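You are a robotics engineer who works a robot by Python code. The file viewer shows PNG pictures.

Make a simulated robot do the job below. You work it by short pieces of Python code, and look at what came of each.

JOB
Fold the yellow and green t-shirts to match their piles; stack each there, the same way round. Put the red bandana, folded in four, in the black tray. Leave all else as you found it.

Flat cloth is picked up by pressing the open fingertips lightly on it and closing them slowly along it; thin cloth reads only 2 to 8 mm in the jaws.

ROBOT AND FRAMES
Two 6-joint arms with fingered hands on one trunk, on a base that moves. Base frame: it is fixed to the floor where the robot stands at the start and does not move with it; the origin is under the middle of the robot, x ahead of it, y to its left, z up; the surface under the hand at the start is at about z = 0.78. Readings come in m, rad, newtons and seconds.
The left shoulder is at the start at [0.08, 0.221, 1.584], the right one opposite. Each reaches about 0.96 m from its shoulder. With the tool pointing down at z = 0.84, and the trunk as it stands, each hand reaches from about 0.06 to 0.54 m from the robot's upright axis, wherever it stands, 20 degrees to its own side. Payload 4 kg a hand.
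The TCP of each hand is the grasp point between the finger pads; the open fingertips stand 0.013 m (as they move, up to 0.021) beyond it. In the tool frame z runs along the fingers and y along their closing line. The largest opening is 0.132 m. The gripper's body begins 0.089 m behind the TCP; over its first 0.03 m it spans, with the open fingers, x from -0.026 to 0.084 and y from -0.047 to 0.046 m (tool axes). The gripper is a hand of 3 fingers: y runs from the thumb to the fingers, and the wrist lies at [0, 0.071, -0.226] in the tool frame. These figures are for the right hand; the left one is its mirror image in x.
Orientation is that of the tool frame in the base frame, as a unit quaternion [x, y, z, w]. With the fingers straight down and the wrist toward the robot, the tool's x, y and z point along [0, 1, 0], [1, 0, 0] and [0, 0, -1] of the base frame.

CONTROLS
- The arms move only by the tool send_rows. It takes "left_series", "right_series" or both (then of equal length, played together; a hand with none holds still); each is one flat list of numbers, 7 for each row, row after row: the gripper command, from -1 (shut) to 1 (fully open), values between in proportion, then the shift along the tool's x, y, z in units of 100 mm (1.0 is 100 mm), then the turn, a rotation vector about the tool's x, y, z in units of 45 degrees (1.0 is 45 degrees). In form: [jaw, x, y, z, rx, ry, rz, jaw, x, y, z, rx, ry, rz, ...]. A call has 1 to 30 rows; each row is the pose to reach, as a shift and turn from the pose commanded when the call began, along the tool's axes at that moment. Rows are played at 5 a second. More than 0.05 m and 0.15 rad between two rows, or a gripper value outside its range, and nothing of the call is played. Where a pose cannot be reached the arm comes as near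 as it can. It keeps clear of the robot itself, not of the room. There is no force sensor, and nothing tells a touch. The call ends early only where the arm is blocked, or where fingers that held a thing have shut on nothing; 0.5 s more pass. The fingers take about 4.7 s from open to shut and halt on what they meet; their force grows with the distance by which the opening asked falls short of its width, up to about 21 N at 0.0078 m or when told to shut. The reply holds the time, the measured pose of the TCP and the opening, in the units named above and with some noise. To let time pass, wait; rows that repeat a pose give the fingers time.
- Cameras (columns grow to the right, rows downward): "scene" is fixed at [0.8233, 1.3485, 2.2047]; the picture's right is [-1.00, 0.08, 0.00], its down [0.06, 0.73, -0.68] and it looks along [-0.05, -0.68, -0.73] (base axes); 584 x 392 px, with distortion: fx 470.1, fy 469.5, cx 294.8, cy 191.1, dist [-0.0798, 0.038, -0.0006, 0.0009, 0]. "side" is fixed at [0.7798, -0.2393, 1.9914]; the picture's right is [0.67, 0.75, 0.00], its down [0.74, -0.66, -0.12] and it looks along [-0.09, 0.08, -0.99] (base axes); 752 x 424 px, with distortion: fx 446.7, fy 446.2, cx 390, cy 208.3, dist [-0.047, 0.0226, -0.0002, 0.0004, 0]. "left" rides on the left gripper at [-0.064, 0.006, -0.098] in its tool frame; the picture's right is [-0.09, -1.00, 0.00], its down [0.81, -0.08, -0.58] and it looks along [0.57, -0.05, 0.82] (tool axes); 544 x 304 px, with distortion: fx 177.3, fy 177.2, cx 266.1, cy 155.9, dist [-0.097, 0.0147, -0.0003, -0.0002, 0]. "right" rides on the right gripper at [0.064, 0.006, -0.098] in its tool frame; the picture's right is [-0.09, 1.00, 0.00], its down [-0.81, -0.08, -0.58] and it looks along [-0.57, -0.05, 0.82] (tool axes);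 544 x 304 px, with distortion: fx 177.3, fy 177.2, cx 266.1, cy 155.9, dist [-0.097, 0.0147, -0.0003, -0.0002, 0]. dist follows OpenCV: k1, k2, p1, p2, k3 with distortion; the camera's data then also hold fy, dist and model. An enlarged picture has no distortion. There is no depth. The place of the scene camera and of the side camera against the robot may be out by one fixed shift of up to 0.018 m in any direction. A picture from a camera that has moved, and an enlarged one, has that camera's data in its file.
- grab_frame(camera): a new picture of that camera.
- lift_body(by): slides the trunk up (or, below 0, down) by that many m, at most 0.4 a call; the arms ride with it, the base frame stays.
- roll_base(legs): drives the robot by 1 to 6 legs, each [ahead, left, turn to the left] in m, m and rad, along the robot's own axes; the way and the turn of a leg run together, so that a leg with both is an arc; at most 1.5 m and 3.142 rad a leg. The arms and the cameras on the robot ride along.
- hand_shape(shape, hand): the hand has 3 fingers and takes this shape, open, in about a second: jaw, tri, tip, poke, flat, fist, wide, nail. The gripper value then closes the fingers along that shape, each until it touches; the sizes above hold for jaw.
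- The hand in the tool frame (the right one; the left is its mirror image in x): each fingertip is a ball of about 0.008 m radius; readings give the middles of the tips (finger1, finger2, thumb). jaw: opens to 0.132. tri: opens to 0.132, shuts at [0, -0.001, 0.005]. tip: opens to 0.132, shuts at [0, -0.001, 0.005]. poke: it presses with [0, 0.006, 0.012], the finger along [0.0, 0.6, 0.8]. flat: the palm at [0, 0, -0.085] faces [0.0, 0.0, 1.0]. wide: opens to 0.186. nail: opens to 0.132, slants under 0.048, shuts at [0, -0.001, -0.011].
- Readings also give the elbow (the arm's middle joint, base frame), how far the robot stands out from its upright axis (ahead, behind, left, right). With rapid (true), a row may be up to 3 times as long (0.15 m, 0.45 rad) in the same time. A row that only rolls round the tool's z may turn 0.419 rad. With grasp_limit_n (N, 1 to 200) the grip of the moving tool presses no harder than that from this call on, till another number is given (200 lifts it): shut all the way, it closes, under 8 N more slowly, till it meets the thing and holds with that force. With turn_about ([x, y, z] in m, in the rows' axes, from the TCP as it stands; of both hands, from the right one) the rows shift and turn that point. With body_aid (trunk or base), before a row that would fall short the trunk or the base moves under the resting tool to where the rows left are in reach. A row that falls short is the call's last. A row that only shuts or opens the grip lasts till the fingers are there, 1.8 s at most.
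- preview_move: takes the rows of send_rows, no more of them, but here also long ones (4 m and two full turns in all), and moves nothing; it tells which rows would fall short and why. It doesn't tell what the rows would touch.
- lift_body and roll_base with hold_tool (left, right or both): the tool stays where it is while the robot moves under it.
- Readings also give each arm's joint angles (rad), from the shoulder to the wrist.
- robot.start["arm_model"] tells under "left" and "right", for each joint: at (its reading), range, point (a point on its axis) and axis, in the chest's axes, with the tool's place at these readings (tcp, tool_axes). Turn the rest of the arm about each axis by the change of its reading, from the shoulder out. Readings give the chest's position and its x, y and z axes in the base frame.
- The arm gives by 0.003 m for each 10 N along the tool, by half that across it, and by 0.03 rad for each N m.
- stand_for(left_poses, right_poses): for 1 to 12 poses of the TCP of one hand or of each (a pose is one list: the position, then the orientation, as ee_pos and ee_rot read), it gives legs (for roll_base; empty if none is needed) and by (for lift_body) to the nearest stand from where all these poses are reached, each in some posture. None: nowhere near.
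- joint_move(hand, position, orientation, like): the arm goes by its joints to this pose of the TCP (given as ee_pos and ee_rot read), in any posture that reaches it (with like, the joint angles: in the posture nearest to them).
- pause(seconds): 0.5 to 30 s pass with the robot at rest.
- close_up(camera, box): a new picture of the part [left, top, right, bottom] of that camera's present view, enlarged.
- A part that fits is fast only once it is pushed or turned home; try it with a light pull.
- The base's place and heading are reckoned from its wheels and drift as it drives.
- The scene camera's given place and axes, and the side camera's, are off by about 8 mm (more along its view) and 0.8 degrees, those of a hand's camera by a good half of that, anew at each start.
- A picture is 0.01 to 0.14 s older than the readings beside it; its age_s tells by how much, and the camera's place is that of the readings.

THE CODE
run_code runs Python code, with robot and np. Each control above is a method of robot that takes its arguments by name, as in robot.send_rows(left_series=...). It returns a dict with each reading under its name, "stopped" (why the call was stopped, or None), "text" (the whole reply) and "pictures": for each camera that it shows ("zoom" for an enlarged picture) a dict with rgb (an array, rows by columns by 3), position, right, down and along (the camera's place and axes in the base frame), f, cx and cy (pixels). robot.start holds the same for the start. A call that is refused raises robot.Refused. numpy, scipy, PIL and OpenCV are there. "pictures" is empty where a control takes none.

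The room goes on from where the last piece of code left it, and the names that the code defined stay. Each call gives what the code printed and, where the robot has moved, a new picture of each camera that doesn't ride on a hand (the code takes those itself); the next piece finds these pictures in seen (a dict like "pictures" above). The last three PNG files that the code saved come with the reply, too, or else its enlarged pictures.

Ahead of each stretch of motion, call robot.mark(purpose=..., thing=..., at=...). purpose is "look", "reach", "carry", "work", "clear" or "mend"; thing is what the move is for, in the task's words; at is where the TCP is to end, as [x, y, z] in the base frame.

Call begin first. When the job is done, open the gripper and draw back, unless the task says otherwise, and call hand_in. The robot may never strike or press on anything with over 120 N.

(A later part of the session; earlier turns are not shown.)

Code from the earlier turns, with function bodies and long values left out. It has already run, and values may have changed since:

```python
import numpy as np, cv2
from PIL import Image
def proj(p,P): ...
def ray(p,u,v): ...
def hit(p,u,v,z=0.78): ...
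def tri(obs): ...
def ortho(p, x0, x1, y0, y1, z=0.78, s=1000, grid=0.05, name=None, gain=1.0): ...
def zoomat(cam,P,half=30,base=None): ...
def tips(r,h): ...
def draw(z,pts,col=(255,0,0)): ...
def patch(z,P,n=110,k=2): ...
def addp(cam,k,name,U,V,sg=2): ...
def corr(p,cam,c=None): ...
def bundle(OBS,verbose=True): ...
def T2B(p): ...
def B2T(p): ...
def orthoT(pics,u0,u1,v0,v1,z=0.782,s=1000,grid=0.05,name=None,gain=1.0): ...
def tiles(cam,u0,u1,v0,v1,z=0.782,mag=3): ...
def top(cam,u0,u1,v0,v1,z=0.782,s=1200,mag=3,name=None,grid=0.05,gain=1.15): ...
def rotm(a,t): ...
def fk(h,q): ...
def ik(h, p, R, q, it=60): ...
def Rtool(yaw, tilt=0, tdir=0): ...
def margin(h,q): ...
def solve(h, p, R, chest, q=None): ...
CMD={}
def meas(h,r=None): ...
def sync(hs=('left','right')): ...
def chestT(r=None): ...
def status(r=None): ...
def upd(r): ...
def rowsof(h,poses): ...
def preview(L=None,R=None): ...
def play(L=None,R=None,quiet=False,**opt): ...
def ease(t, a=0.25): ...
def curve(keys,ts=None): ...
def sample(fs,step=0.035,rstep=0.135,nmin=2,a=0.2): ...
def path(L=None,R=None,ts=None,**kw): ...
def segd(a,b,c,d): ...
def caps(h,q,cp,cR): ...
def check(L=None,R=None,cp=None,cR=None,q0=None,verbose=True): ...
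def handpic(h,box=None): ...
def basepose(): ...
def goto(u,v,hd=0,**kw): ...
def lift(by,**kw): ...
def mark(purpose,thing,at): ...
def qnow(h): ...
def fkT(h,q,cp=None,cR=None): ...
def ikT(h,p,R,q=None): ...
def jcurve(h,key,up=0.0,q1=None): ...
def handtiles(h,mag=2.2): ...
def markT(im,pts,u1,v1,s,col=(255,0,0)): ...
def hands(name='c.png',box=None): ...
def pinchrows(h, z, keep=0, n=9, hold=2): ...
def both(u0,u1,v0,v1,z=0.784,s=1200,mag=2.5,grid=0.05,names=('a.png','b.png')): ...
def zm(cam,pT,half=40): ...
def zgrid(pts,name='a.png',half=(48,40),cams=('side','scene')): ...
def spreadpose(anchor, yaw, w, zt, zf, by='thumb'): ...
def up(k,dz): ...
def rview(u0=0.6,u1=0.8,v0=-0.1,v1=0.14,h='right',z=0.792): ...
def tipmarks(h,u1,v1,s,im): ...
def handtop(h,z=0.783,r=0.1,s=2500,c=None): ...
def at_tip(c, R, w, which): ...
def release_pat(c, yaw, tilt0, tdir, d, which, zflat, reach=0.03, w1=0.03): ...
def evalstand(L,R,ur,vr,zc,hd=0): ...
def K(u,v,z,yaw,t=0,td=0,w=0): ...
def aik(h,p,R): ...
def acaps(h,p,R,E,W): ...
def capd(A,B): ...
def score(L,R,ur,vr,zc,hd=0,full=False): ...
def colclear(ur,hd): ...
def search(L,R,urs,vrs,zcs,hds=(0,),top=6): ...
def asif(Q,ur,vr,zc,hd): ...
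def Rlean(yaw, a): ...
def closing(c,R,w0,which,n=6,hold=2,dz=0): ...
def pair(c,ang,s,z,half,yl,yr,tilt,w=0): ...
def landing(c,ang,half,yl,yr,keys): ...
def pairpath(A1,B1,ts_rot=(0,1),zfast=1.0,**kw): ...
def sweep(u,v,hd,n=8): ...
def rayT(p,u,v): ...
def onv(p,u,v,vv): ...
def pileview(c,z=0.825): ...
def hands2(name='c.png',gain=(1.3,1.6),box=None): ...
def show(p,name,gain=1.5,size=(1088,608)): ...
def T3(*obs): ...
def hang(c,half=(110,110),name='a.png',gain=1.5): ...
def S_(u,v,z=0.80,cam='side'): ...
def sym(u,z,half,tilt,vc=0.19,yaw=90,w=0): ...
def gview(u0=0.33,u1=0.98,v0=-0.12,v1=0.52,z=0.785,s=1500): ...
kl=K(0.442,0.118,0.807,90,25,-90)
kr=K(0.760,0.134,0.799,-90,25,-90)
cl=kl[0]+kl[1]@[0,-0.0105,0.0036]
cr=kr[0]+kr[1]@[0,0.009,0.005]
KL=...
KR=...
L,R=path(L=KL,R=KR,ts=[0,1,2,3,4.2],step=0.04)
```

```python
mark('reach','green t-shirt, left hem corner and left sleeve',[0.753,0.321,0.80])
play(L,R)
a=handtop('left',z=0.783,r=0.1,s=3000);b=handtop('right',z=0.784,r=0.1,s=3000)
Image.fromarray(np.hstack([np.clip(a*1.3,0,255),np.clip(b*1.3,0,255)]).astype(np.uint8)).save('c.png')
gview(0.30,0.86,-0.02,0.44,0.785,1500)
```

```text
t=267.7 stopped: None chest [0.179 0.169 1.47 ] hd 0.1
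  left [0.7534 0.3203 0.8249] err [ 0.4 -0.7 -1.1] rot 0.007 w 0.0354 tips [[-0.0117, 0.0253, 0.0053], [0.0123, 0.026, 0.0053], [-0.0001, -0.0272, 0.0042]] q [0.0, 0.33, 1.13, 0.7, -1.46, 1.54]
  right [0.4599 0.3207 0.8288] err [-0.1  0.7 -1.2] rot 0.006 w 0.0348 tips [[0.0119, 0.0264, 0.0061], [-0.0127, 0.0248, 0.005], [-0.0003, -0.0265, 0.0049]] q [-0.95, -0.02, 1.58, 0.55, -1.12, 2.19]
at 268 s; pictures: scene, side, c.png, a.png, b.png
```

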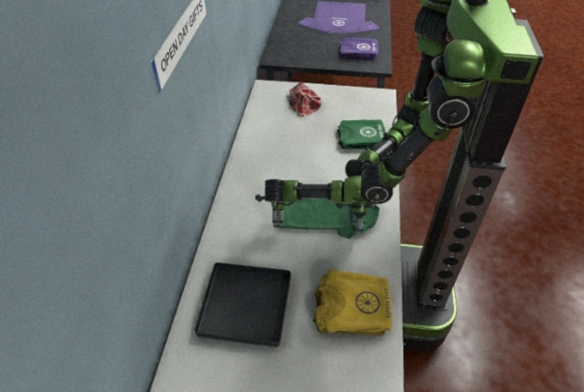

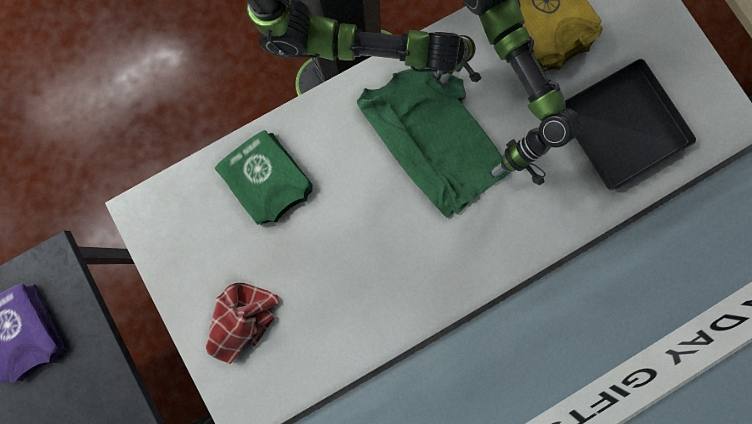

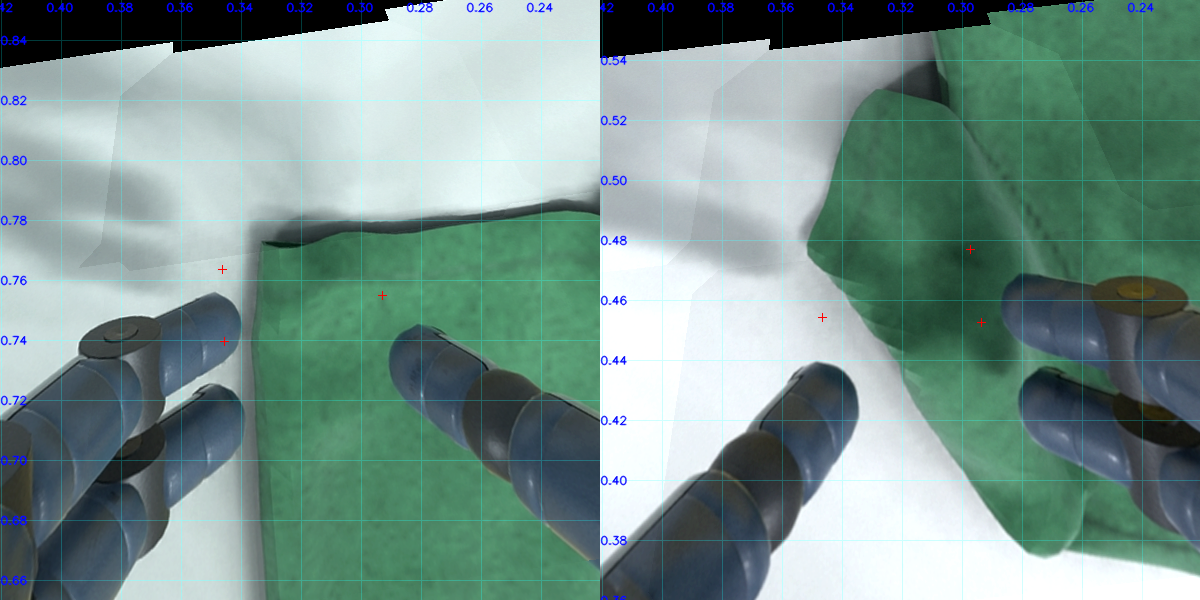

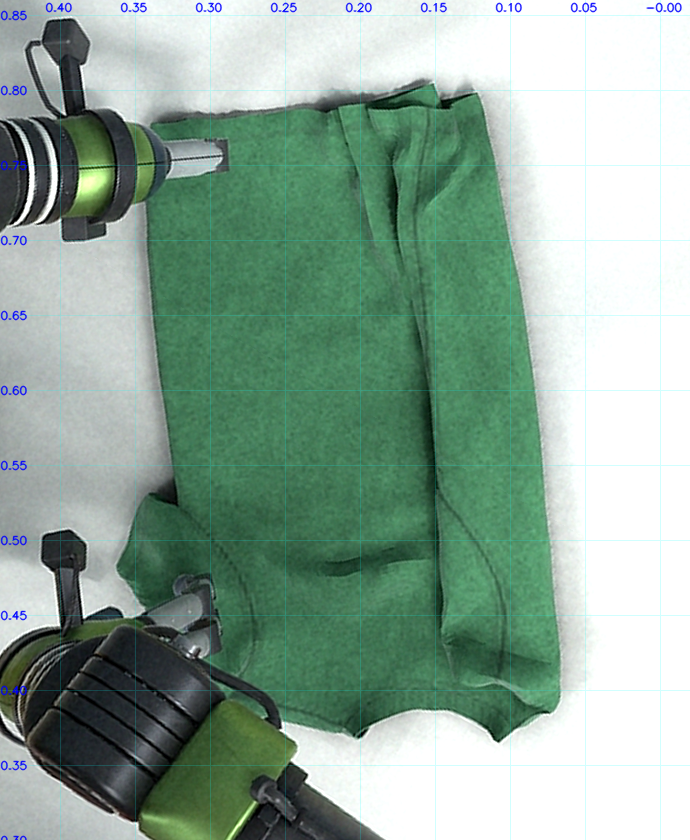

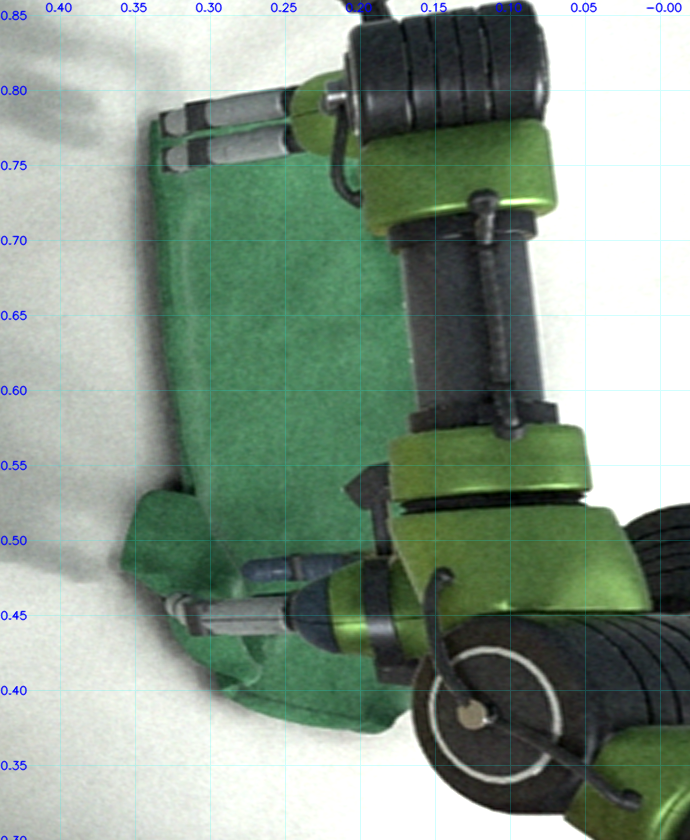

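```python
w=0.036
kl=spreadpose((0.752,0.296),92,w,0.7893,0.7878,by='thumb');kr=spreadpose((0.466,0.298),-72,w,0.7884,0.7925,by='fingers');print(kl[0],kr[0])
L,R=path(L=[up(kl,0.012),kl],R=[up(kr,0.012),kr],step=0.014,nmin=5);L+=[kl];R+=[kr]
check(L,R);print(preview(L,R)[:60])
play(L,R)
L=closing([0.752,0.296,0.7893],kl[1],w,'thumb',n=8,hold=2);R=closing([0.466,0.298,0.7925],kr[1],w,'fingers',n=8,hold=2)
play(L,R)
print(CMD['left'][0],CMD['right'][0])
```

```text
[0.75106518 0.32276985 0.79300148] [0.45783442 0.32313108 0.79491703]
n 6 {'left': 'err 0.0002 marg 0.56@(0, 4) dq 0.04', 'right': 'err 0.0001 marg 0.83@(0, 5) dq 0.05'} arms 0.026 zmin 0.873 umax 0.840
every row is in reach
left fingertips at the last pose, as n
t=269.5 stopped: None chest [0.177 0.168 1.47 ] hd 0.1
  left [0.7518 0.322  0.795 ] err [ 0.7 -0.7  2. ] rot 0.009 w 0.0355 tips [[-0.0117, 0.0253, 0.0053], [0.0123, 0.026, 0.0053], [-0.0002, -0.0264, 0.0037]] q [0.01, 0.36, 0.99, 0.72, -1.39, 1.45]
  right [0.4576 0.3247 0.7969] err [-0.3  1.6  2. ] rot 0.007 w 0.035 tips [[0.0119, 0.0264, 0.0061], [-0.0123, 0.0256, 0.0051], [0.0002, -0.0256, 0.0041]] q [-1.0, 0.06, 1.42, 0.5, -1.13, 2.12]
t=271.8 stopped: None chest [0.179 0.169 1.47 ] hd 0.1
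  left [0.752  0.305  0.7923] err [ 0.3 -0.5 -0.6] rot 0.005 w 0.0111 tips [[-0.0118, 0.0073, 0.0035], [0.012, 0.0077, 0.0035], [0.0003, -0.0049, -0.0001]] q [-0.03, 0.36, 0.99, 0.71, -1.36, 1.48]
  right [0.463  0.3075 0.796 ] err [-0.1  0.5 -0.5] rot 0.003 w 0.0085 tips [[0.0114, 0.0066, 0.0027], [-0.0125, 0.008, 0.0026], [-0.001, -0.0057, 0.0]] q [-0.96, 0.02, 1.46, 0.5, -1.15, 2.09]
[0.75166893 0.30548052 0.79293596] [0.46306619 0.30702933 0.79648296]
at 272 s; pictures: scene, side
```

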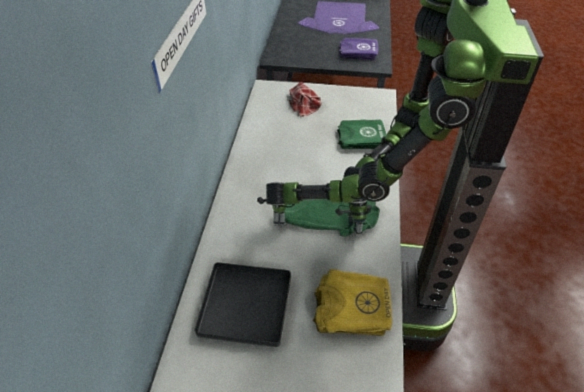

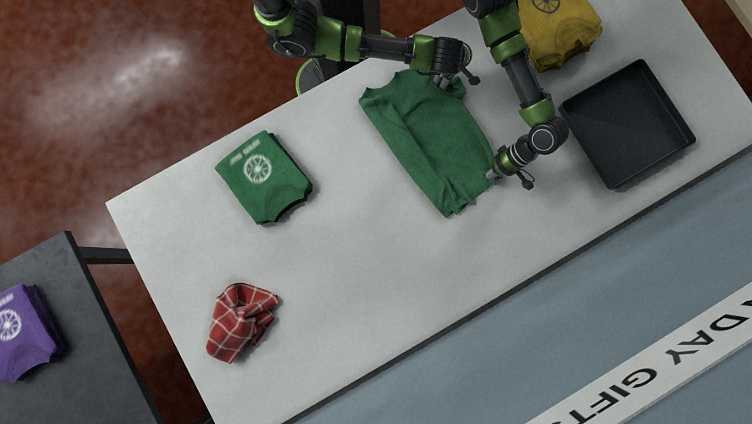

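```python
mark('work','green t-shirt: fold the left side in',[0.766,0.226,0.80])
KL=[K(0.753,0.303,0.812,92,2,90),K(0.756,0.291,0.828,92,7,90),K(0.760,0.272,0.835,92,13,90),K(0.764,0.251,0.829,92,19,90),K(0.767,0.236,0.816,92,24,90)]
KR=[K(0.463,0.302,0.824,-73,2,90),K(0.466,0.272,0.853,-76,7,90),K(0.472,0.226,0.866,-80,13,90),K(0.479,0.182,0.853,-84,19,90),K(0.484,0.153,0.829,-87,24,90)]
L,R=path(L=KL,R=KR,ts=[0,1,2,3,4,5],step=0.018,nmin=10)
print([round(float(np.linalg.norm(a[0]-b[0])),3) for a,b in zip(L,R)])
check(L,R);print(preview(L,R)[:60])
play(L,R)
hands2(gain=(1.5,1.9))
gview(0.30,0.86,-0.02,0.44,0.785,1500)
```

```text
[0.289, 0.289, 0.289, 0.29, 0.29, 0.291, 0.291, 0.292, 0.292, 0.293, 0.294, 0.294, 0.294, 0.294, 0.295, 0.295, 0.295, 0.295]
n 18 {'left': 'err 0.0001 marg 0.60@(6, 4) dq 0.05', 'right': 'err 0.0002 marg 0.66@(17, 4) dq 0.08'} arms 0.036 zmin 0.874 umax 0.855
every row is in reach
left fingertips at the last pose, as n
t=276.4 stopped: None chest [0.179 0.167 1.47 ] hd 0.1
  left [0.7672 0.2347 0.8151] err [ 0.2 -1.3 -0.9] rot 0.002 w 0.0094 tips [[-0.0118, 0.0073, 0.0035], [0.012, 0.0077, 0.0035], [0.0003, -0.0049, -0.0001]] q [-0.34, 0.5, 0.87, 0.27, -1.26, 1.87]
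  right [0.4844 0.1529 0.8284] err [ 0.4 -0.1 -0.6] rot 0.006 w 0.0083 tips [[0.0114, 0.0066, 0.0027], [-0.0125, 0.008, 0.0026], [-0.001, -0.0057, 0.0]] q [-0.21, -0.35, 1.75, 1.14, -1.34, 1.46]
at 276 s; pictures: scene, side, c.png, a.png, b.png
```

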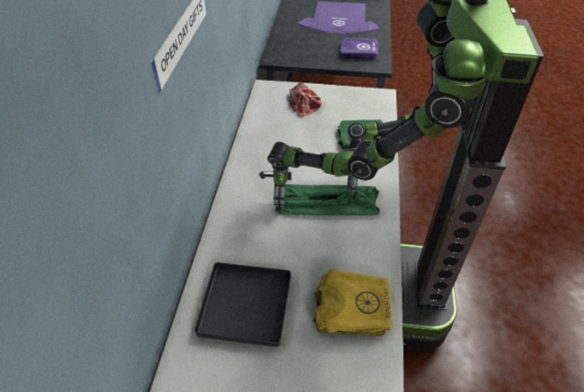

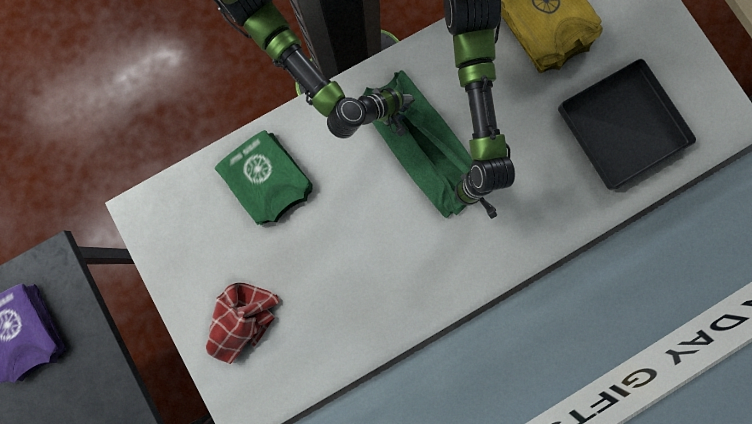

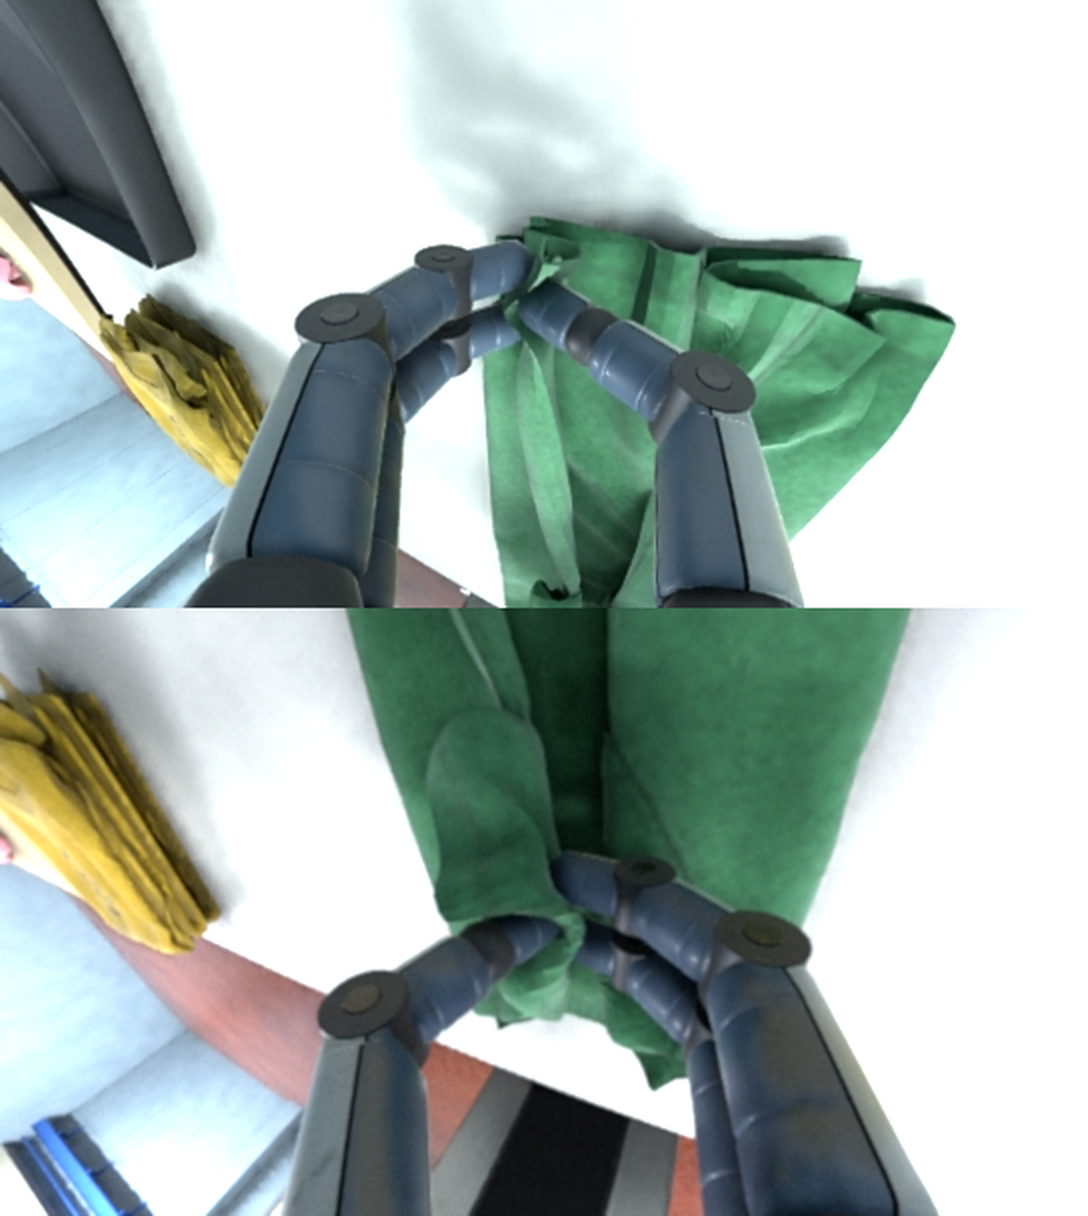

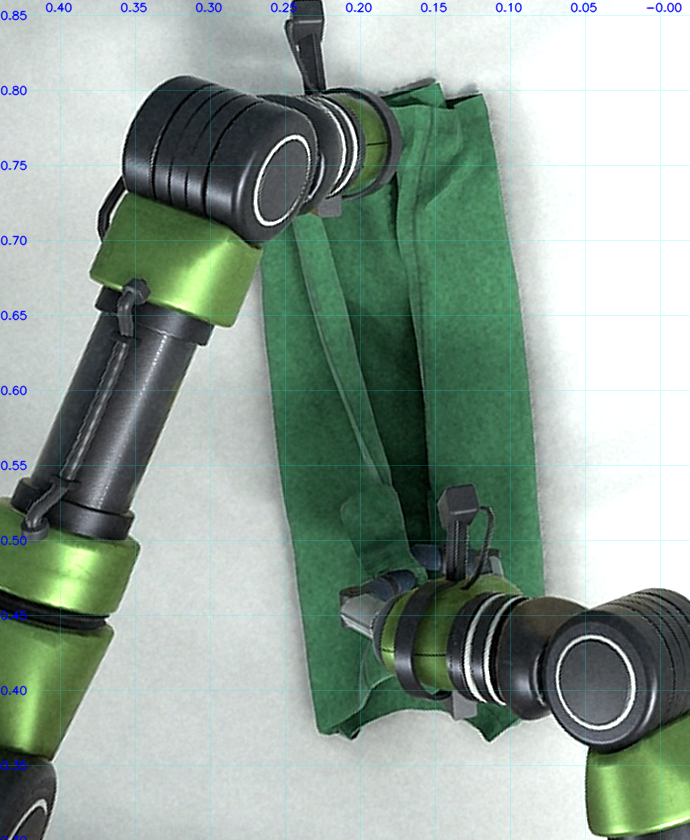

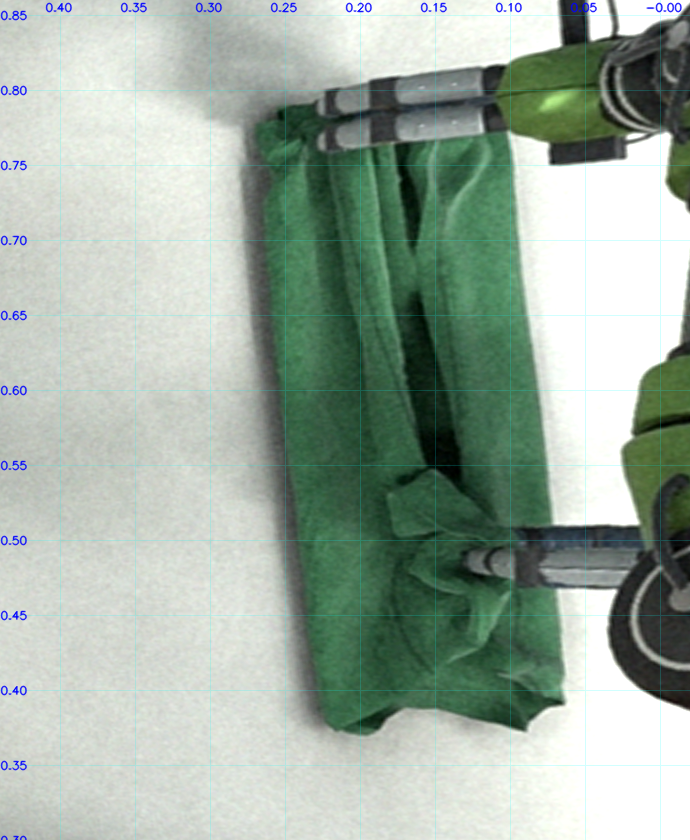

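```python
def release2(c,yaw,tilt0,tdir,d,which,zflat,reach=0.018,w1=0.026,tend=-8):
    out=[];c=np.array(c,float);d=np.array([*d,0.0])
    for i in range(1,6): out.append(at_tip(c,Rtool(yaw,tilt0+(tend-tilt0)*min(1,i/4),tdir),w1*i/5,which))
    R=Rtool(yaw,tend,tdir);c2=np.r_[c[:2],zflat];z0=max(c[2]-zflat,0)
    for s,dz in[(0.15,z0+0.005),(0.45,z0+0.006),(0.8,z0*0.6+0.004),(1,0.001),(1,-0.002),(1,-0.002),(1,0.01),(1.05,0.028)]:
        out.append(at_tip(c2+d*s*reach+[0,0,dz],R,w1,which))
    return out
kl=K(0.768,0.232,0.803,92,12,90);kr=K(0.486,0.139,0.817,-88,12,90)
L,R=path(L=[kl],R=[kr],step=0.007,nmin=3)
cl=kl[0]+kl[1]@[0,0.009,0.005];cr=kr[0]+kr[1]@[0,-0.0105,0.0036];print(cl,cr)
L+=release2(cl,92,12,90,(0.1,-1),'fingers',0.7955,reach=0.016)
R+=release2(cr,-88,12,90,(0.1,-1),'thumb',0.807,reach=0.016)
check(L,R);print(preview(L,R)[:60])
play(L,R)
hands2(gain=(1.5,1.9))
gview(0.30,0.86,-0.02,0.36,0.79,1500)
```

```text
[0.7676859  0.24183752 0.79997933] [0.48563356 0.15001278 0.81566041]
n 17 {'left': 'err 0.0002 marg 0.70@(16, 4) dq 0.09', 'right': 'err 0.0001 marg 0.64@(16, 4) dq 0.11'} arms 0.148 zmin 0.880 umax 0.858
every row is in reach
left fingertips at the last pose, as n
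t=280.4 stopped: None chest [0.179 0.168 1.47 ] hd 0.1
  left [0.7705 0.2047 0.8308] err [ 0.4 -0.3 -0.6] rot 0.004 w 0.0248 tips [[-0.0117, 0.0213, 0.0046], [0.012, 0.0218, 0.005], [-0.0006, -0.0221, 0.0044]] q [-0.16, 0.42, 0.97, 0.86, -1.31, 1.57]
  right [0.4881 0.1127 0.8409] err [ 0.1  0.2 -0.7] rot 0.002 w 0.026 tips [[0.0121, 0.0215, 0.0047], [-0.0115, 0.0209, 0.005], [0.0, -0.0219, 0.0041]] q [-0.5, -0.31, 1.92, 0.51, -1.36, 1.99]
at 280 s; pictures: scene, side, c.png, a.png, b.png
```

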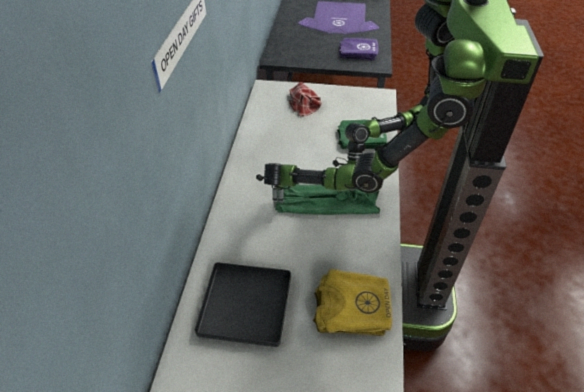

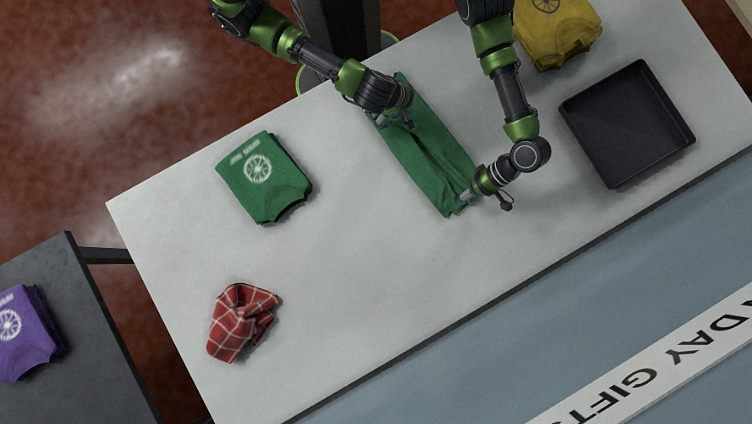

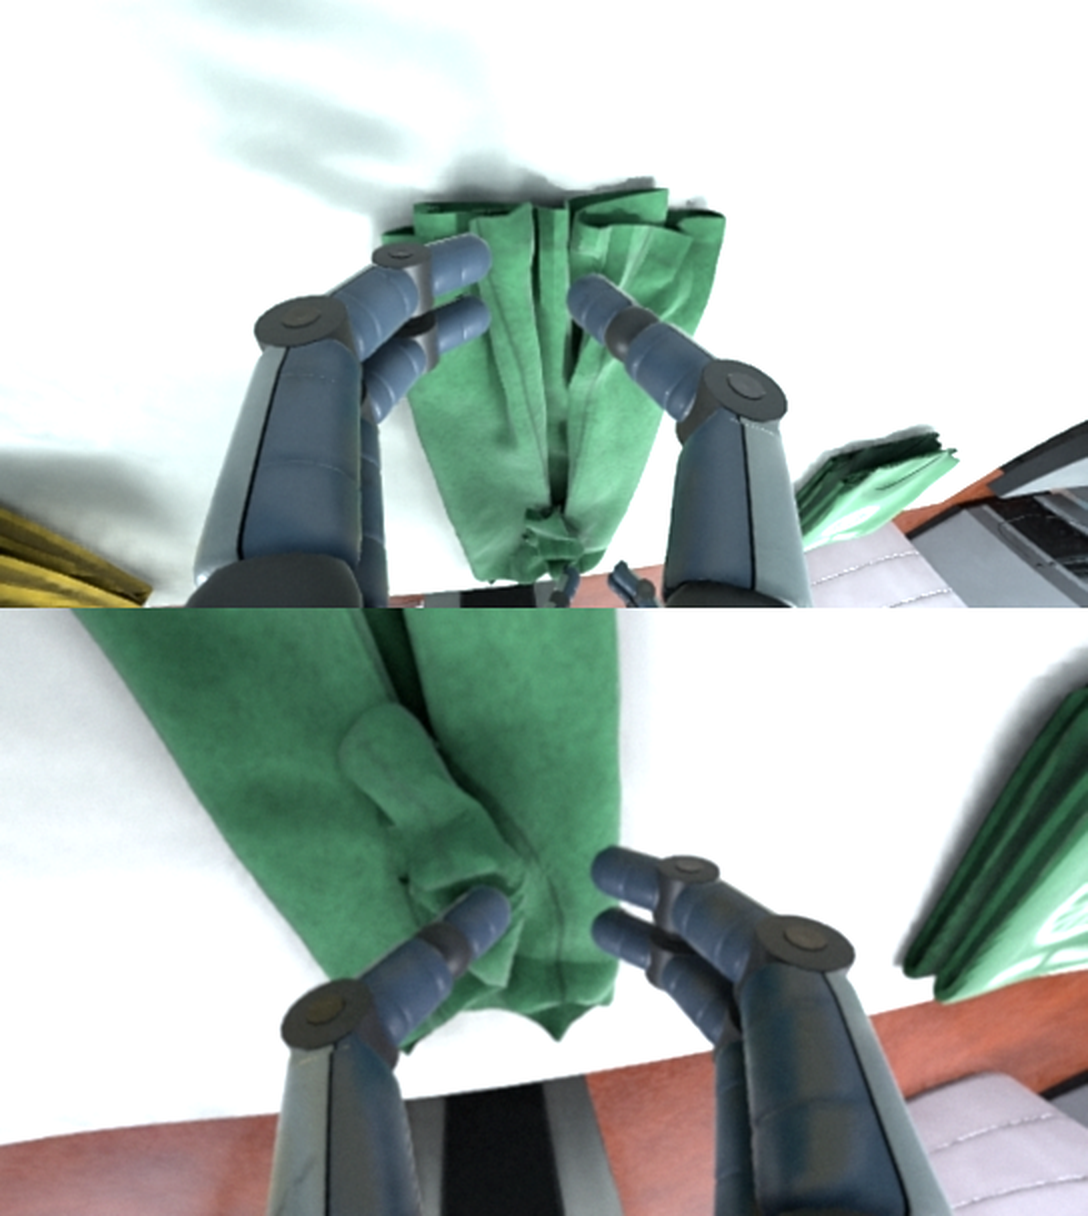

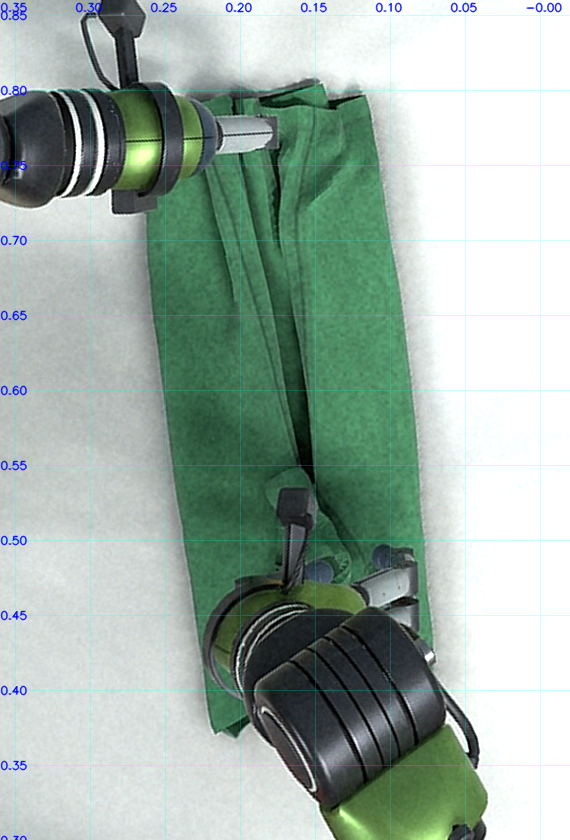

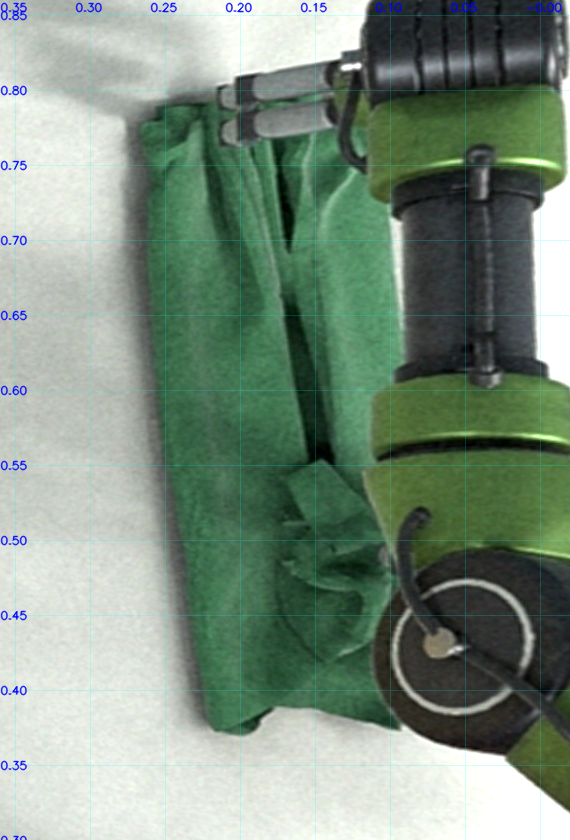

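```python
CMD['left'][2]=0.026;CMD['right'][2]=0.026
ang=6.4
def Rside(yaw,lean,out,h,ang=0):
    # lean: thumb lower(+); out: wrist leans outward (deg)
    R=Rlean(yaw,lean);ax=np.array([np.cos(np.radians(ang)),np.sin(np.radians(ang)),0])
    return rotm(ax,np.radians(-out if h=='left' else out))@R
print(Rside(160,0,10,'left')[:,2],Rside(-160,0,10,'right')[:,2])
for yw,out in[(150,0),(155,4),(160,6),(145,0)]:
    print('yaw',yw,'out',out)
    nL=[(np.array([0.385,0.194,0.795]),Rside(yw+ang,-6,out,'left',ang),0.036)];nR=[(np.array([0.398,0.084,0.795]),Rside(-yw+ang,-6,out,'right',ang),0.036)]
    fL=[(np.array([0.775,0.238,0.815]),Rside(yw+ang,5,out,'left',ang),0)];fR=[(np.array([0.778,0.127,0.815]),Rside(-yw+ang,5,out,'right',ang),0)]
    aL=[(np.array([0.58,0.216,0.97]),Rside(yw+ang,0,out,'left',ang),0)];aR=[(np.array([0.59,0.105,0.97]),Rside(-yw+ang,0,out,'right',ang),0)]
    search(nL+aL+fL,nR+aR+fR,np.arange(-0.02,0.2,0.02),[0.10,0.13,0.167],[1.35,1.39,1.43,1.47,1.51],[0,6],top=3)
```

```text
[ 0.         -0.17364818 -0.98480775] [ 0.          0.17364818 -0.98480775]
yaw 150 out 0
[-0.048, 0.024, -0.005, 0.08, 0.1, 1.43, 6.0]
[-0.048, 0.01, -0.005, 0.08, 0.1, 1.39, 6.0]
[-0.048, -0.003, -0.005, 0.08, 0.1, 1.35, 6.0]
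yaw 155 out 4
[0.023, 0.023, 0.016, 0.16, 0.167, 1.51, 0.0]
[0.015, 0.015, 0.016, 0.18, 0.167, 1.51, 6.0]
[0.008, 0.008, 0.016, 0.16, 0.167, 1.51, 6.0]
yaw 160 out 6
[-0.004, -0.004, 0.027, 0.14, 0.167, 1.51, 6.0]
[-0.022, -0.022, 0.027, 0.06, 0.167, 1.43, 0.0]
[-0.037, -0.037, 0.027, 0.08, 0.167, 1.43, 6.0]
yaw 145 out 0
[-0.057, 0.072, -0.006, 0.14, 0.1, 1.47, 0.0]
[-0.057, 0.057, -0.006, 0.16, 0.1, 1.51, 0.0]
[-0.057, 0.051, -0.006, 0.14, 0.1, 1.43, 0.0]
at 280 s; pictures: none, as the robot has not moved
```

```python
for yw,out,ln in[(150,8,-4),(145,8,-4),(150,10,0),(140,8,-4)]:
    print('yaw',yw,'out',out)
    nL=[(np.array([0.385,0.194,0.795]),Rside(yw+ang,ln,out,'left',ang),0.036)];nR=[(np.array([0.398,0.084,0.795]),Rside(-yw+ang,ln,out,'right',ang),0.036)]
    fL=[(np.array([0.775,0.238,0.815]),Rside(yw+ang,0,out,'left',ang),0)];fR=[(np.array([0.778,0.127,0.815]),Rside(-yw+ang,0,out,'right',ang),0)]
    aL=[(np.array([0.58,0.216,0.96]),Rside(yw+ang,0,out,'left',ang),0)];aR=[(np.array([0.59,0.105,0.96]),Rside(-yw+ang,0,out,'right',ang),0)]
    r=search(nL+aL+fL,nR+aR+fR,np.arange(0.04,0.22,0.02),[0.11,0.14,0.167],[1.39,1.43,1.47,1.51],[0,6],top=3)
    for x in score(nL+aL+fL,nR+aR+fR,0.176,0.167,1.47,0,True): print('   here',x)
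    for x in score(nL+aL+fL,nR+aR+fR,*r[0][3:],True): print('   best',x)
print(robot.start['arm_model']['left'])
```

```text
yaw 150 out 8
[0.062, 0.062, 0.045, 0.14, 0.11, 1.51, 6.0]
[0.057, 0.057, 0.045, 0.14, 0.11, 1.51, 0.0]
[0.051, 0.051, 0.045, 0.16, 0.11, 1.51, 0.0]
   here [(0.22, [-1.2, -0.59, 1.88, -0.78, -0.73, -1.86]), (0.08, [-0.59, -0.7, 1.92, 0.3, -0.4, 2.92]), 0.051]
   here [(-0.09, [-0.42, -0.24, 2.15, 0.09, -1.15, -3.09]), (0.1, [-0.29, -0.2, 2.12, 0.35, -1.23, 2.84]), 0.045]
   here [(0.21, [-0.2, 0.25, 1.18, 0.36, -0.72, 2.8]), (0.4, [-0.22, 0.32, 1.09, 0.54, -0.79, 2.51]), 0.045]
   best [(0.25, [-0.74, -0.56, 1.74, -0.24, -0.35, -2.68]), (0.24, [-0.72, -0.55, 1.73, -0.17, -0.35, -2.77]), 0.051]
   best [(0.06, [-0.3, -0.14, 1.95, 0.27, -1.08, 2.94]), (0.07, [-0.31, -0.14, 1.95, 0.28, -1.08, 2.93]), 0.045]
   best [(0.19, [-0.19, 0.51, 0.66, 0.64, -0.54, 2.41]), (0.21, [-0.2, 0.48, 0.71, 0.63, -0.56, 2.43]), 0.045]
yaw 145 out 8
[0.16, 0.16, 0.045, 0.16, 0.11, 1.51, 6.0]
[0.137, 0.137, 0.045, 0.18, 0.11, 1.51, 6.0]
[0.11, 0.11, 0.045, 0.16, 0.11, 1.47, 6.0]
   here [(0.22, [-1.16, -0.6, 1.89, -0.73, -0.64, -1.98]), (0.2, [-0.52, -0.7, 1.92, 0.55, -0.45, 2.58]), 0.051]
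   here [(-0.07, [-0.39, -0.24, 2.15, 0.17, -1.15, 3.07]), (0.1, [-0.27, -0.2, 2.12, 0.42, -1.25, 2.73]), 0.045]
   here [(0.35, [-0.19, 0.26, 1.17, 0.45, -0.75, 2.65]), (0.39, [-0.21, 0.33, 1.07, 0.61, -0.82, 2.38]), 0.045]
   best [(0.21, [-0.77, -0.6, 1.75, -0.17, -0.31, -2.79]), (0.18, [-0.78, -0.58, 1.74, -0.14, -0.31, -2.82]), 0.051]
   best [(0.16, [-0.3, -0.19, 2.0, 0.33, -1.09, 2.84]), (0.16, [-0.32, -0.19, 1.99, 0.33, -1.09, 2.84]), 0.045]
   best [(0.25, [-0.18, 0.43, 0.79, 0.67, -0.63, 2.33]), (0.27, [-0.2, 0.4, 0.83, 0.66, -0.63, 2.35]), 0.045]
yaw 150 out 10
[0.071, 0.071, 0.051, 0.16, 0.11, 1.51, 0.0]
[0.07, 0.07, 0.051, 0.16, 0.11, 1.51, 6.0]
[0.045, 0.045, 0.051, 0.18, 0.11, 1.51, 0.0]
   here [(0.21, [-1.11, -0.59, 1.89, -0.62, -0.69, -2.02]), (0.18, [-0.53, -0.68, 1.93, 0.39, -0.51, 2.82]), 0.051]
   here [(-0.11, [-0.39, -0.25, 2.16, 0.14, -1.13, -3.11]), (0.1, [-0.26, -0.21, 2.12, 0.4, -1.22, 2.82]), 0.051]
   here [(0.24, [-0.19, 0.25, 1.18, 0.42, -0.72, 2.76]), (0.4, [-0.2, 0.32, 1.08, 0.59, -0.79, 2.47]), 0.051]
   best [(0.27, [-0.73, -0.63, 1.78, -0.32, -0.38, -2.51]), (0.08, [-0.8, -0.51, 1.73, -0.0, -0.42, -2.92]), 0.051]
   best [(0.08, [-0.18, -0.27, 2.06, 0.31, -1.05, 2.92]), (0.07, [-0.42, -0.13, 1.94, 0.31, -1.06, 2.93]), 0.051]
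   best [(0.33, [-0.06, 0.32, 0.95, 0.62, -0.64, 2.47]), (0.19, [-0.31, 0.5, 0.66, 0.71, -0.54, 2.37]), 0.051]
yaw 140 out 8
[0.175, 0.175, 0.045, 0.08, 0.11, 1.43, 6.0]
[0.165, 0.165, 0.045, 0.12, 0.11, 1.47, 6.0]
[0.155, 0.155, 0.045, 0.14, 0.11, 1.51, 6.0]
   here [(0.21, [-1.11, -0.61, 1.89, -0.65, -0.56, -2.14]), (0.2, [-0.45, -0.69, 1.91, 0.73, -0.54, 2.32]), 0.051]
   here [(0.04, [-0.37, -0.23, 2.15, 0.25, -1.16, 2.96]), (0.1, [-0.25, -0.19, 2.11, 0.48, -1.28, 2.64]), 0.045]
   here [(0.44, [-0.18, 0.26, 1.16, 0.53, -0.78, 2.52]), (0.38, [-0.2, 0.34, 1.05, 0.67, -0.86, 2.26]), 0.045]
   best [(0.18, [-0.47, -0.5, 1.95, 0.4, -0.66, 2.75]), (0.18, [-0.4, -0.51, 1.95, 0.49, -0.69, 2.63]), 0.051]
   best [(0.18, [-0.24, 0.07, 1.95, 0.4, -1.34, 2.78]), (0.18, [-0.22, 0.07, 1.96, 0.42, -1.35, 2.75]), 0.045]
   best [(0.17, [-0.16, 0.67, 0.63, 0.68, -0.74, 2.27]), (0.22, [-0.15, 0.62, 0.72, 0.67, -0.79, 2.27]), 0.045]
{'at': [-0.50423, 0.80303, 0.0, 0.60912, 0.35151, -2.02022, 0.55851], 'range': [[-1.8675, 1.8675], [-1.15192, 2.16421], [0.0, 0.0], [0.03491, 2.56563], [-2.86234, 2.86234], [-2.00713, 2.00713], [-3.00197, 3.00197]], 'point': [[0.0751, 0.2233, 0.1036], [0.0754, 0.2232, 0.0], [0.1465, 0.184, -0.0778], [0.3354, 0.0798, -0.2321], [0.4249, 0.0304, -0.2865], [0.6261, -0.0807, -0.3225], [0.5813, -0.0807, -0.3763]], 'axis': [[-0.0029, 0.0015, 1.0], [-0.4831, -0.8755, -0.0001], [0.0, 0.0, 0.0], [-0.4831, -0.8755, -0.0001], [-0.865, 0.4773, 0.1546], [-0.407, -0.8478, 0.34], [0.64, 0.0009, 0.7684]], 'slides': [False, False, False, False, False, False, False], 'tcp': [0.5562, -0.0809, -0.5483], 'tool_axes': [[-0.0002, 1.0, -0.001], [1.0, 0.0002, 0.0036], [0.0036, -0.001, -1.0]]}
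at 280 s; pictures: none, as the robot has not moved
```

```python
a=zm('scene',[0.49,0.15,0.80],half=28); show(a,'a.png',gain=1.9)
b=handpic('right',[130,20,370,230]); show(b,'b.png',gain=2.0,size=(960,840))
c=handpic('left',[220,210,340,304]); show(c,'c.png',gain=1.6,size=(960,750))
print(a['rgb'].shape,b['rgb'].shape,c['rgb'].shape)
```

```text
(391, 584, 3) (307, 544, 3) (307, 544, 3)
at 280 s; pictures: a.png, b.png, c.png
```

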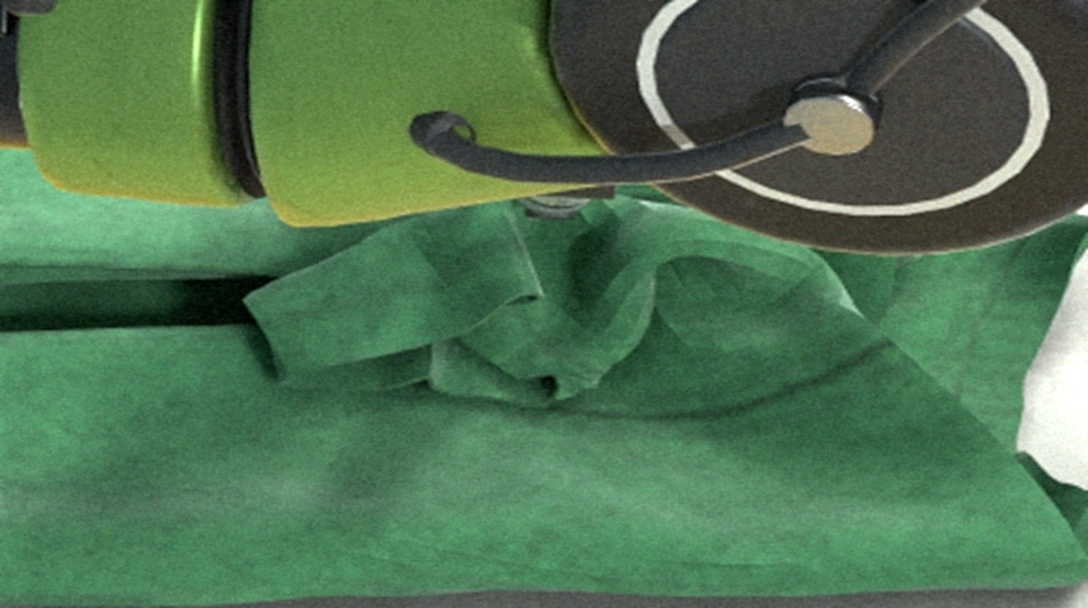

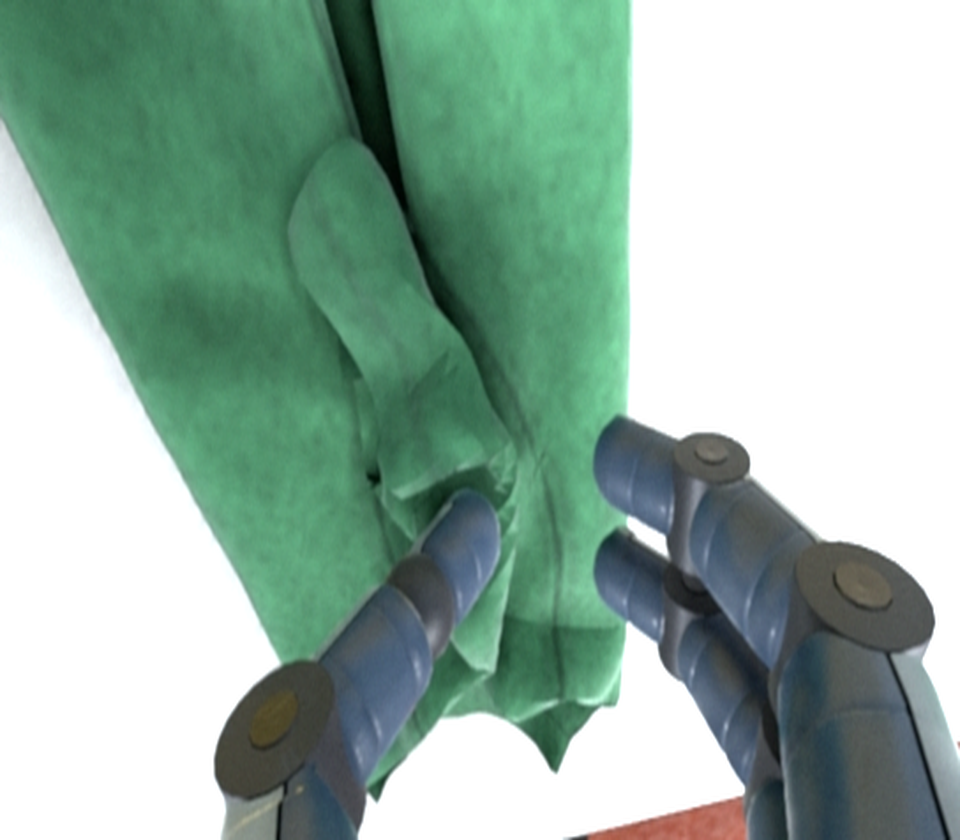

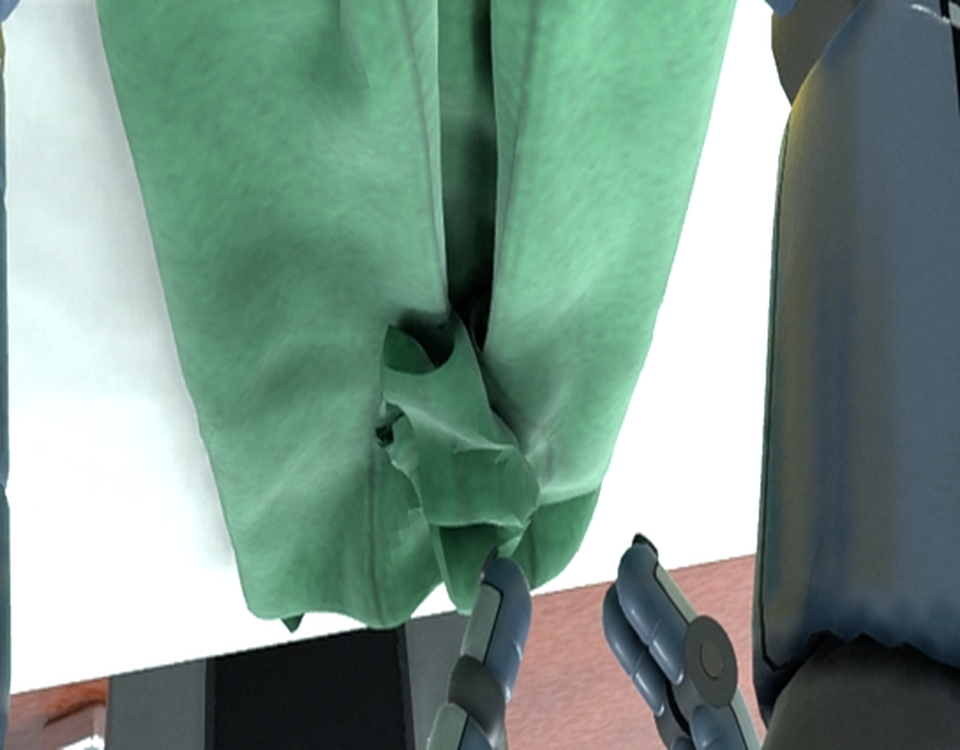

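```python
A=lambda x,y:(a,x*584/1088,y*391/608)
B=lambda x,y:(b,x*544/960,y*307/840)
C=lambda x,y:(c,x*544/960,y*307/750)
print('mid corner',T3(A(540,295),B(398,497),C(432,527)),T3(B(398,497),C(432,527)))
print('tip',T3(A(552,392),B(372,478),C(382,436)),T3(B(372,478),C(382,436)))
print('far corner1',T3(A(245,298),B(352,140),C(455,312)),T3(B(352,140),C(455,312)))
print('far corner2',T3(A(278,378),B(291,225),C(386,325)),T3(B(291,225),C(386,325)))
print('near corner',T3(A(820,255),B(492,670),C(462,612)),T3(B(492,670),C(462,612)))
print('left neck',T3(B(376,798),C(293,630)))
print('right fold corner',T3(B(617,703),C(578,550)))
```

```text
mid corner (array([0.4882, 0.1545, 0.8155]), [0.006, 0.0035, 0.0033]) (array([0.4864, 0.1524, 0.8177]), [0.0008, 0.0008])
tip (array([0.4829, 0.1677, 0.7929]), [0.0055, 0.0035, 0.0027]) (array([0.4803, 0.1659, 0.7943]), [0.0007, 0.0007])
far corner1 (array([0.5509, 0.1524, 0.7976]), [0.0024, 0.002, 0.0009]) (array([0.549 , 0.1518, 0.7976]), [0.0003, 0.0003])
far corner2 (array([0.5402, 0.1739, 0.7935]), [0.0044, 0.0038, 0.0021]) (array([0.5369, 0.1728, 0.7937]), [0.0014, 0.0014])
near corner (array([0.4312, 0.1325, 0.8167]), [0.0066, 0.0058, 0.0044]) (array([0.4308, 0.1302, 0.8195]), [0.0038, 0.0038])
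left neck (array([0.3675, 0.1921, 0.801 ]), [0.0001, 0.0001])
right fold corner (array([0.3831, 0.0667, 0.7981]), [0.0021, 0.0021])
at 280 s; pictures: none, as the robot has not moved
```

```python
mark('work','green t-shirt: smooth the left sleeve flat',[0.487,0.07,0.81])
Rs=Rlean(-86,10);w=0.062
TP=lambda u,v,z,w=w: at_tip([u,v,z],Rs,w,'thumb')
R1=path(R=[TP(0.478,0.168,0.838,0.05),TP(0.476,0.188,0.822),TP(0.476,0.186,0.805)],step=0.014,nmin=7)[1]
R2=[TP(*p) for p in[(0.477,0.180,0.8035),(0.478,0.170,0.8035),(0.479,0.160,0.8045),(0.480,0.150,0.8065),(0.481,0.139,0.809),(0.482,0.128,0.811),(0.483,0.118,0.8115),(0.484,0.109,0.811),(0.484,0.105,0.807),(0.484,0.105,0.803),(0.484,0.105,0.803),(0.484,0.105,0.815),(0.482,0.108,0.835)]]
R=R1+R2
check(None,R);print(preview(None,R)[:40])
play(None,R)
a=zm('scene',[0.49,0.15,0.80],half=28); show(a,'a.png',gain=1.9)
b=handpic('right',[60,20,370,230]); show(b,'b.png',gain=2.0,size=(1088,614))
c=handpic('left',[220,210,340,304]); show(c,'c.png',gain=1.6,size=(1088,614))
```

```text
n 20 {'left': 'err 0.0000 marg 9.00@None dq 0.00', 'right': 'err 0.0001 marg 0.55@(19, 4) dq 0.06'} arms 0.120 zmin 0.891 umax 0.855
every row is in reach
right fingertips a
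t=284.9 stopped: None chest [0.178 0.168 1.47 ] hd 0.1
  left [0.7705 0.2047 0.8309] err [ 0.4 -0.3 -0.5] rot 0.004 w 0.0248 tips [[-0.0117, 0.0213, 0.0046], [0.012, 0.0218, 0.005], [-0.0006, -0.0221, 0.0044]] q [-0.16, 0.42, 0.97, 0.86, -1.31, 1.57]
  right [0.4843 0.0696 0.8447] err [-0.4 -0.2 -0.7] rot 0.003 w 0.0619 tips [[0.0119, 0.0388, 0.0049], [-0.0121, 0.0397, 0.0058], [-0.0007, -0.0403, 0.0037]] q [-0.38, -0.36, 1.97, 0.5, -1.44, 1.86]
at 285 s; pictures: scene, side, a.png, b.png, c.png
```

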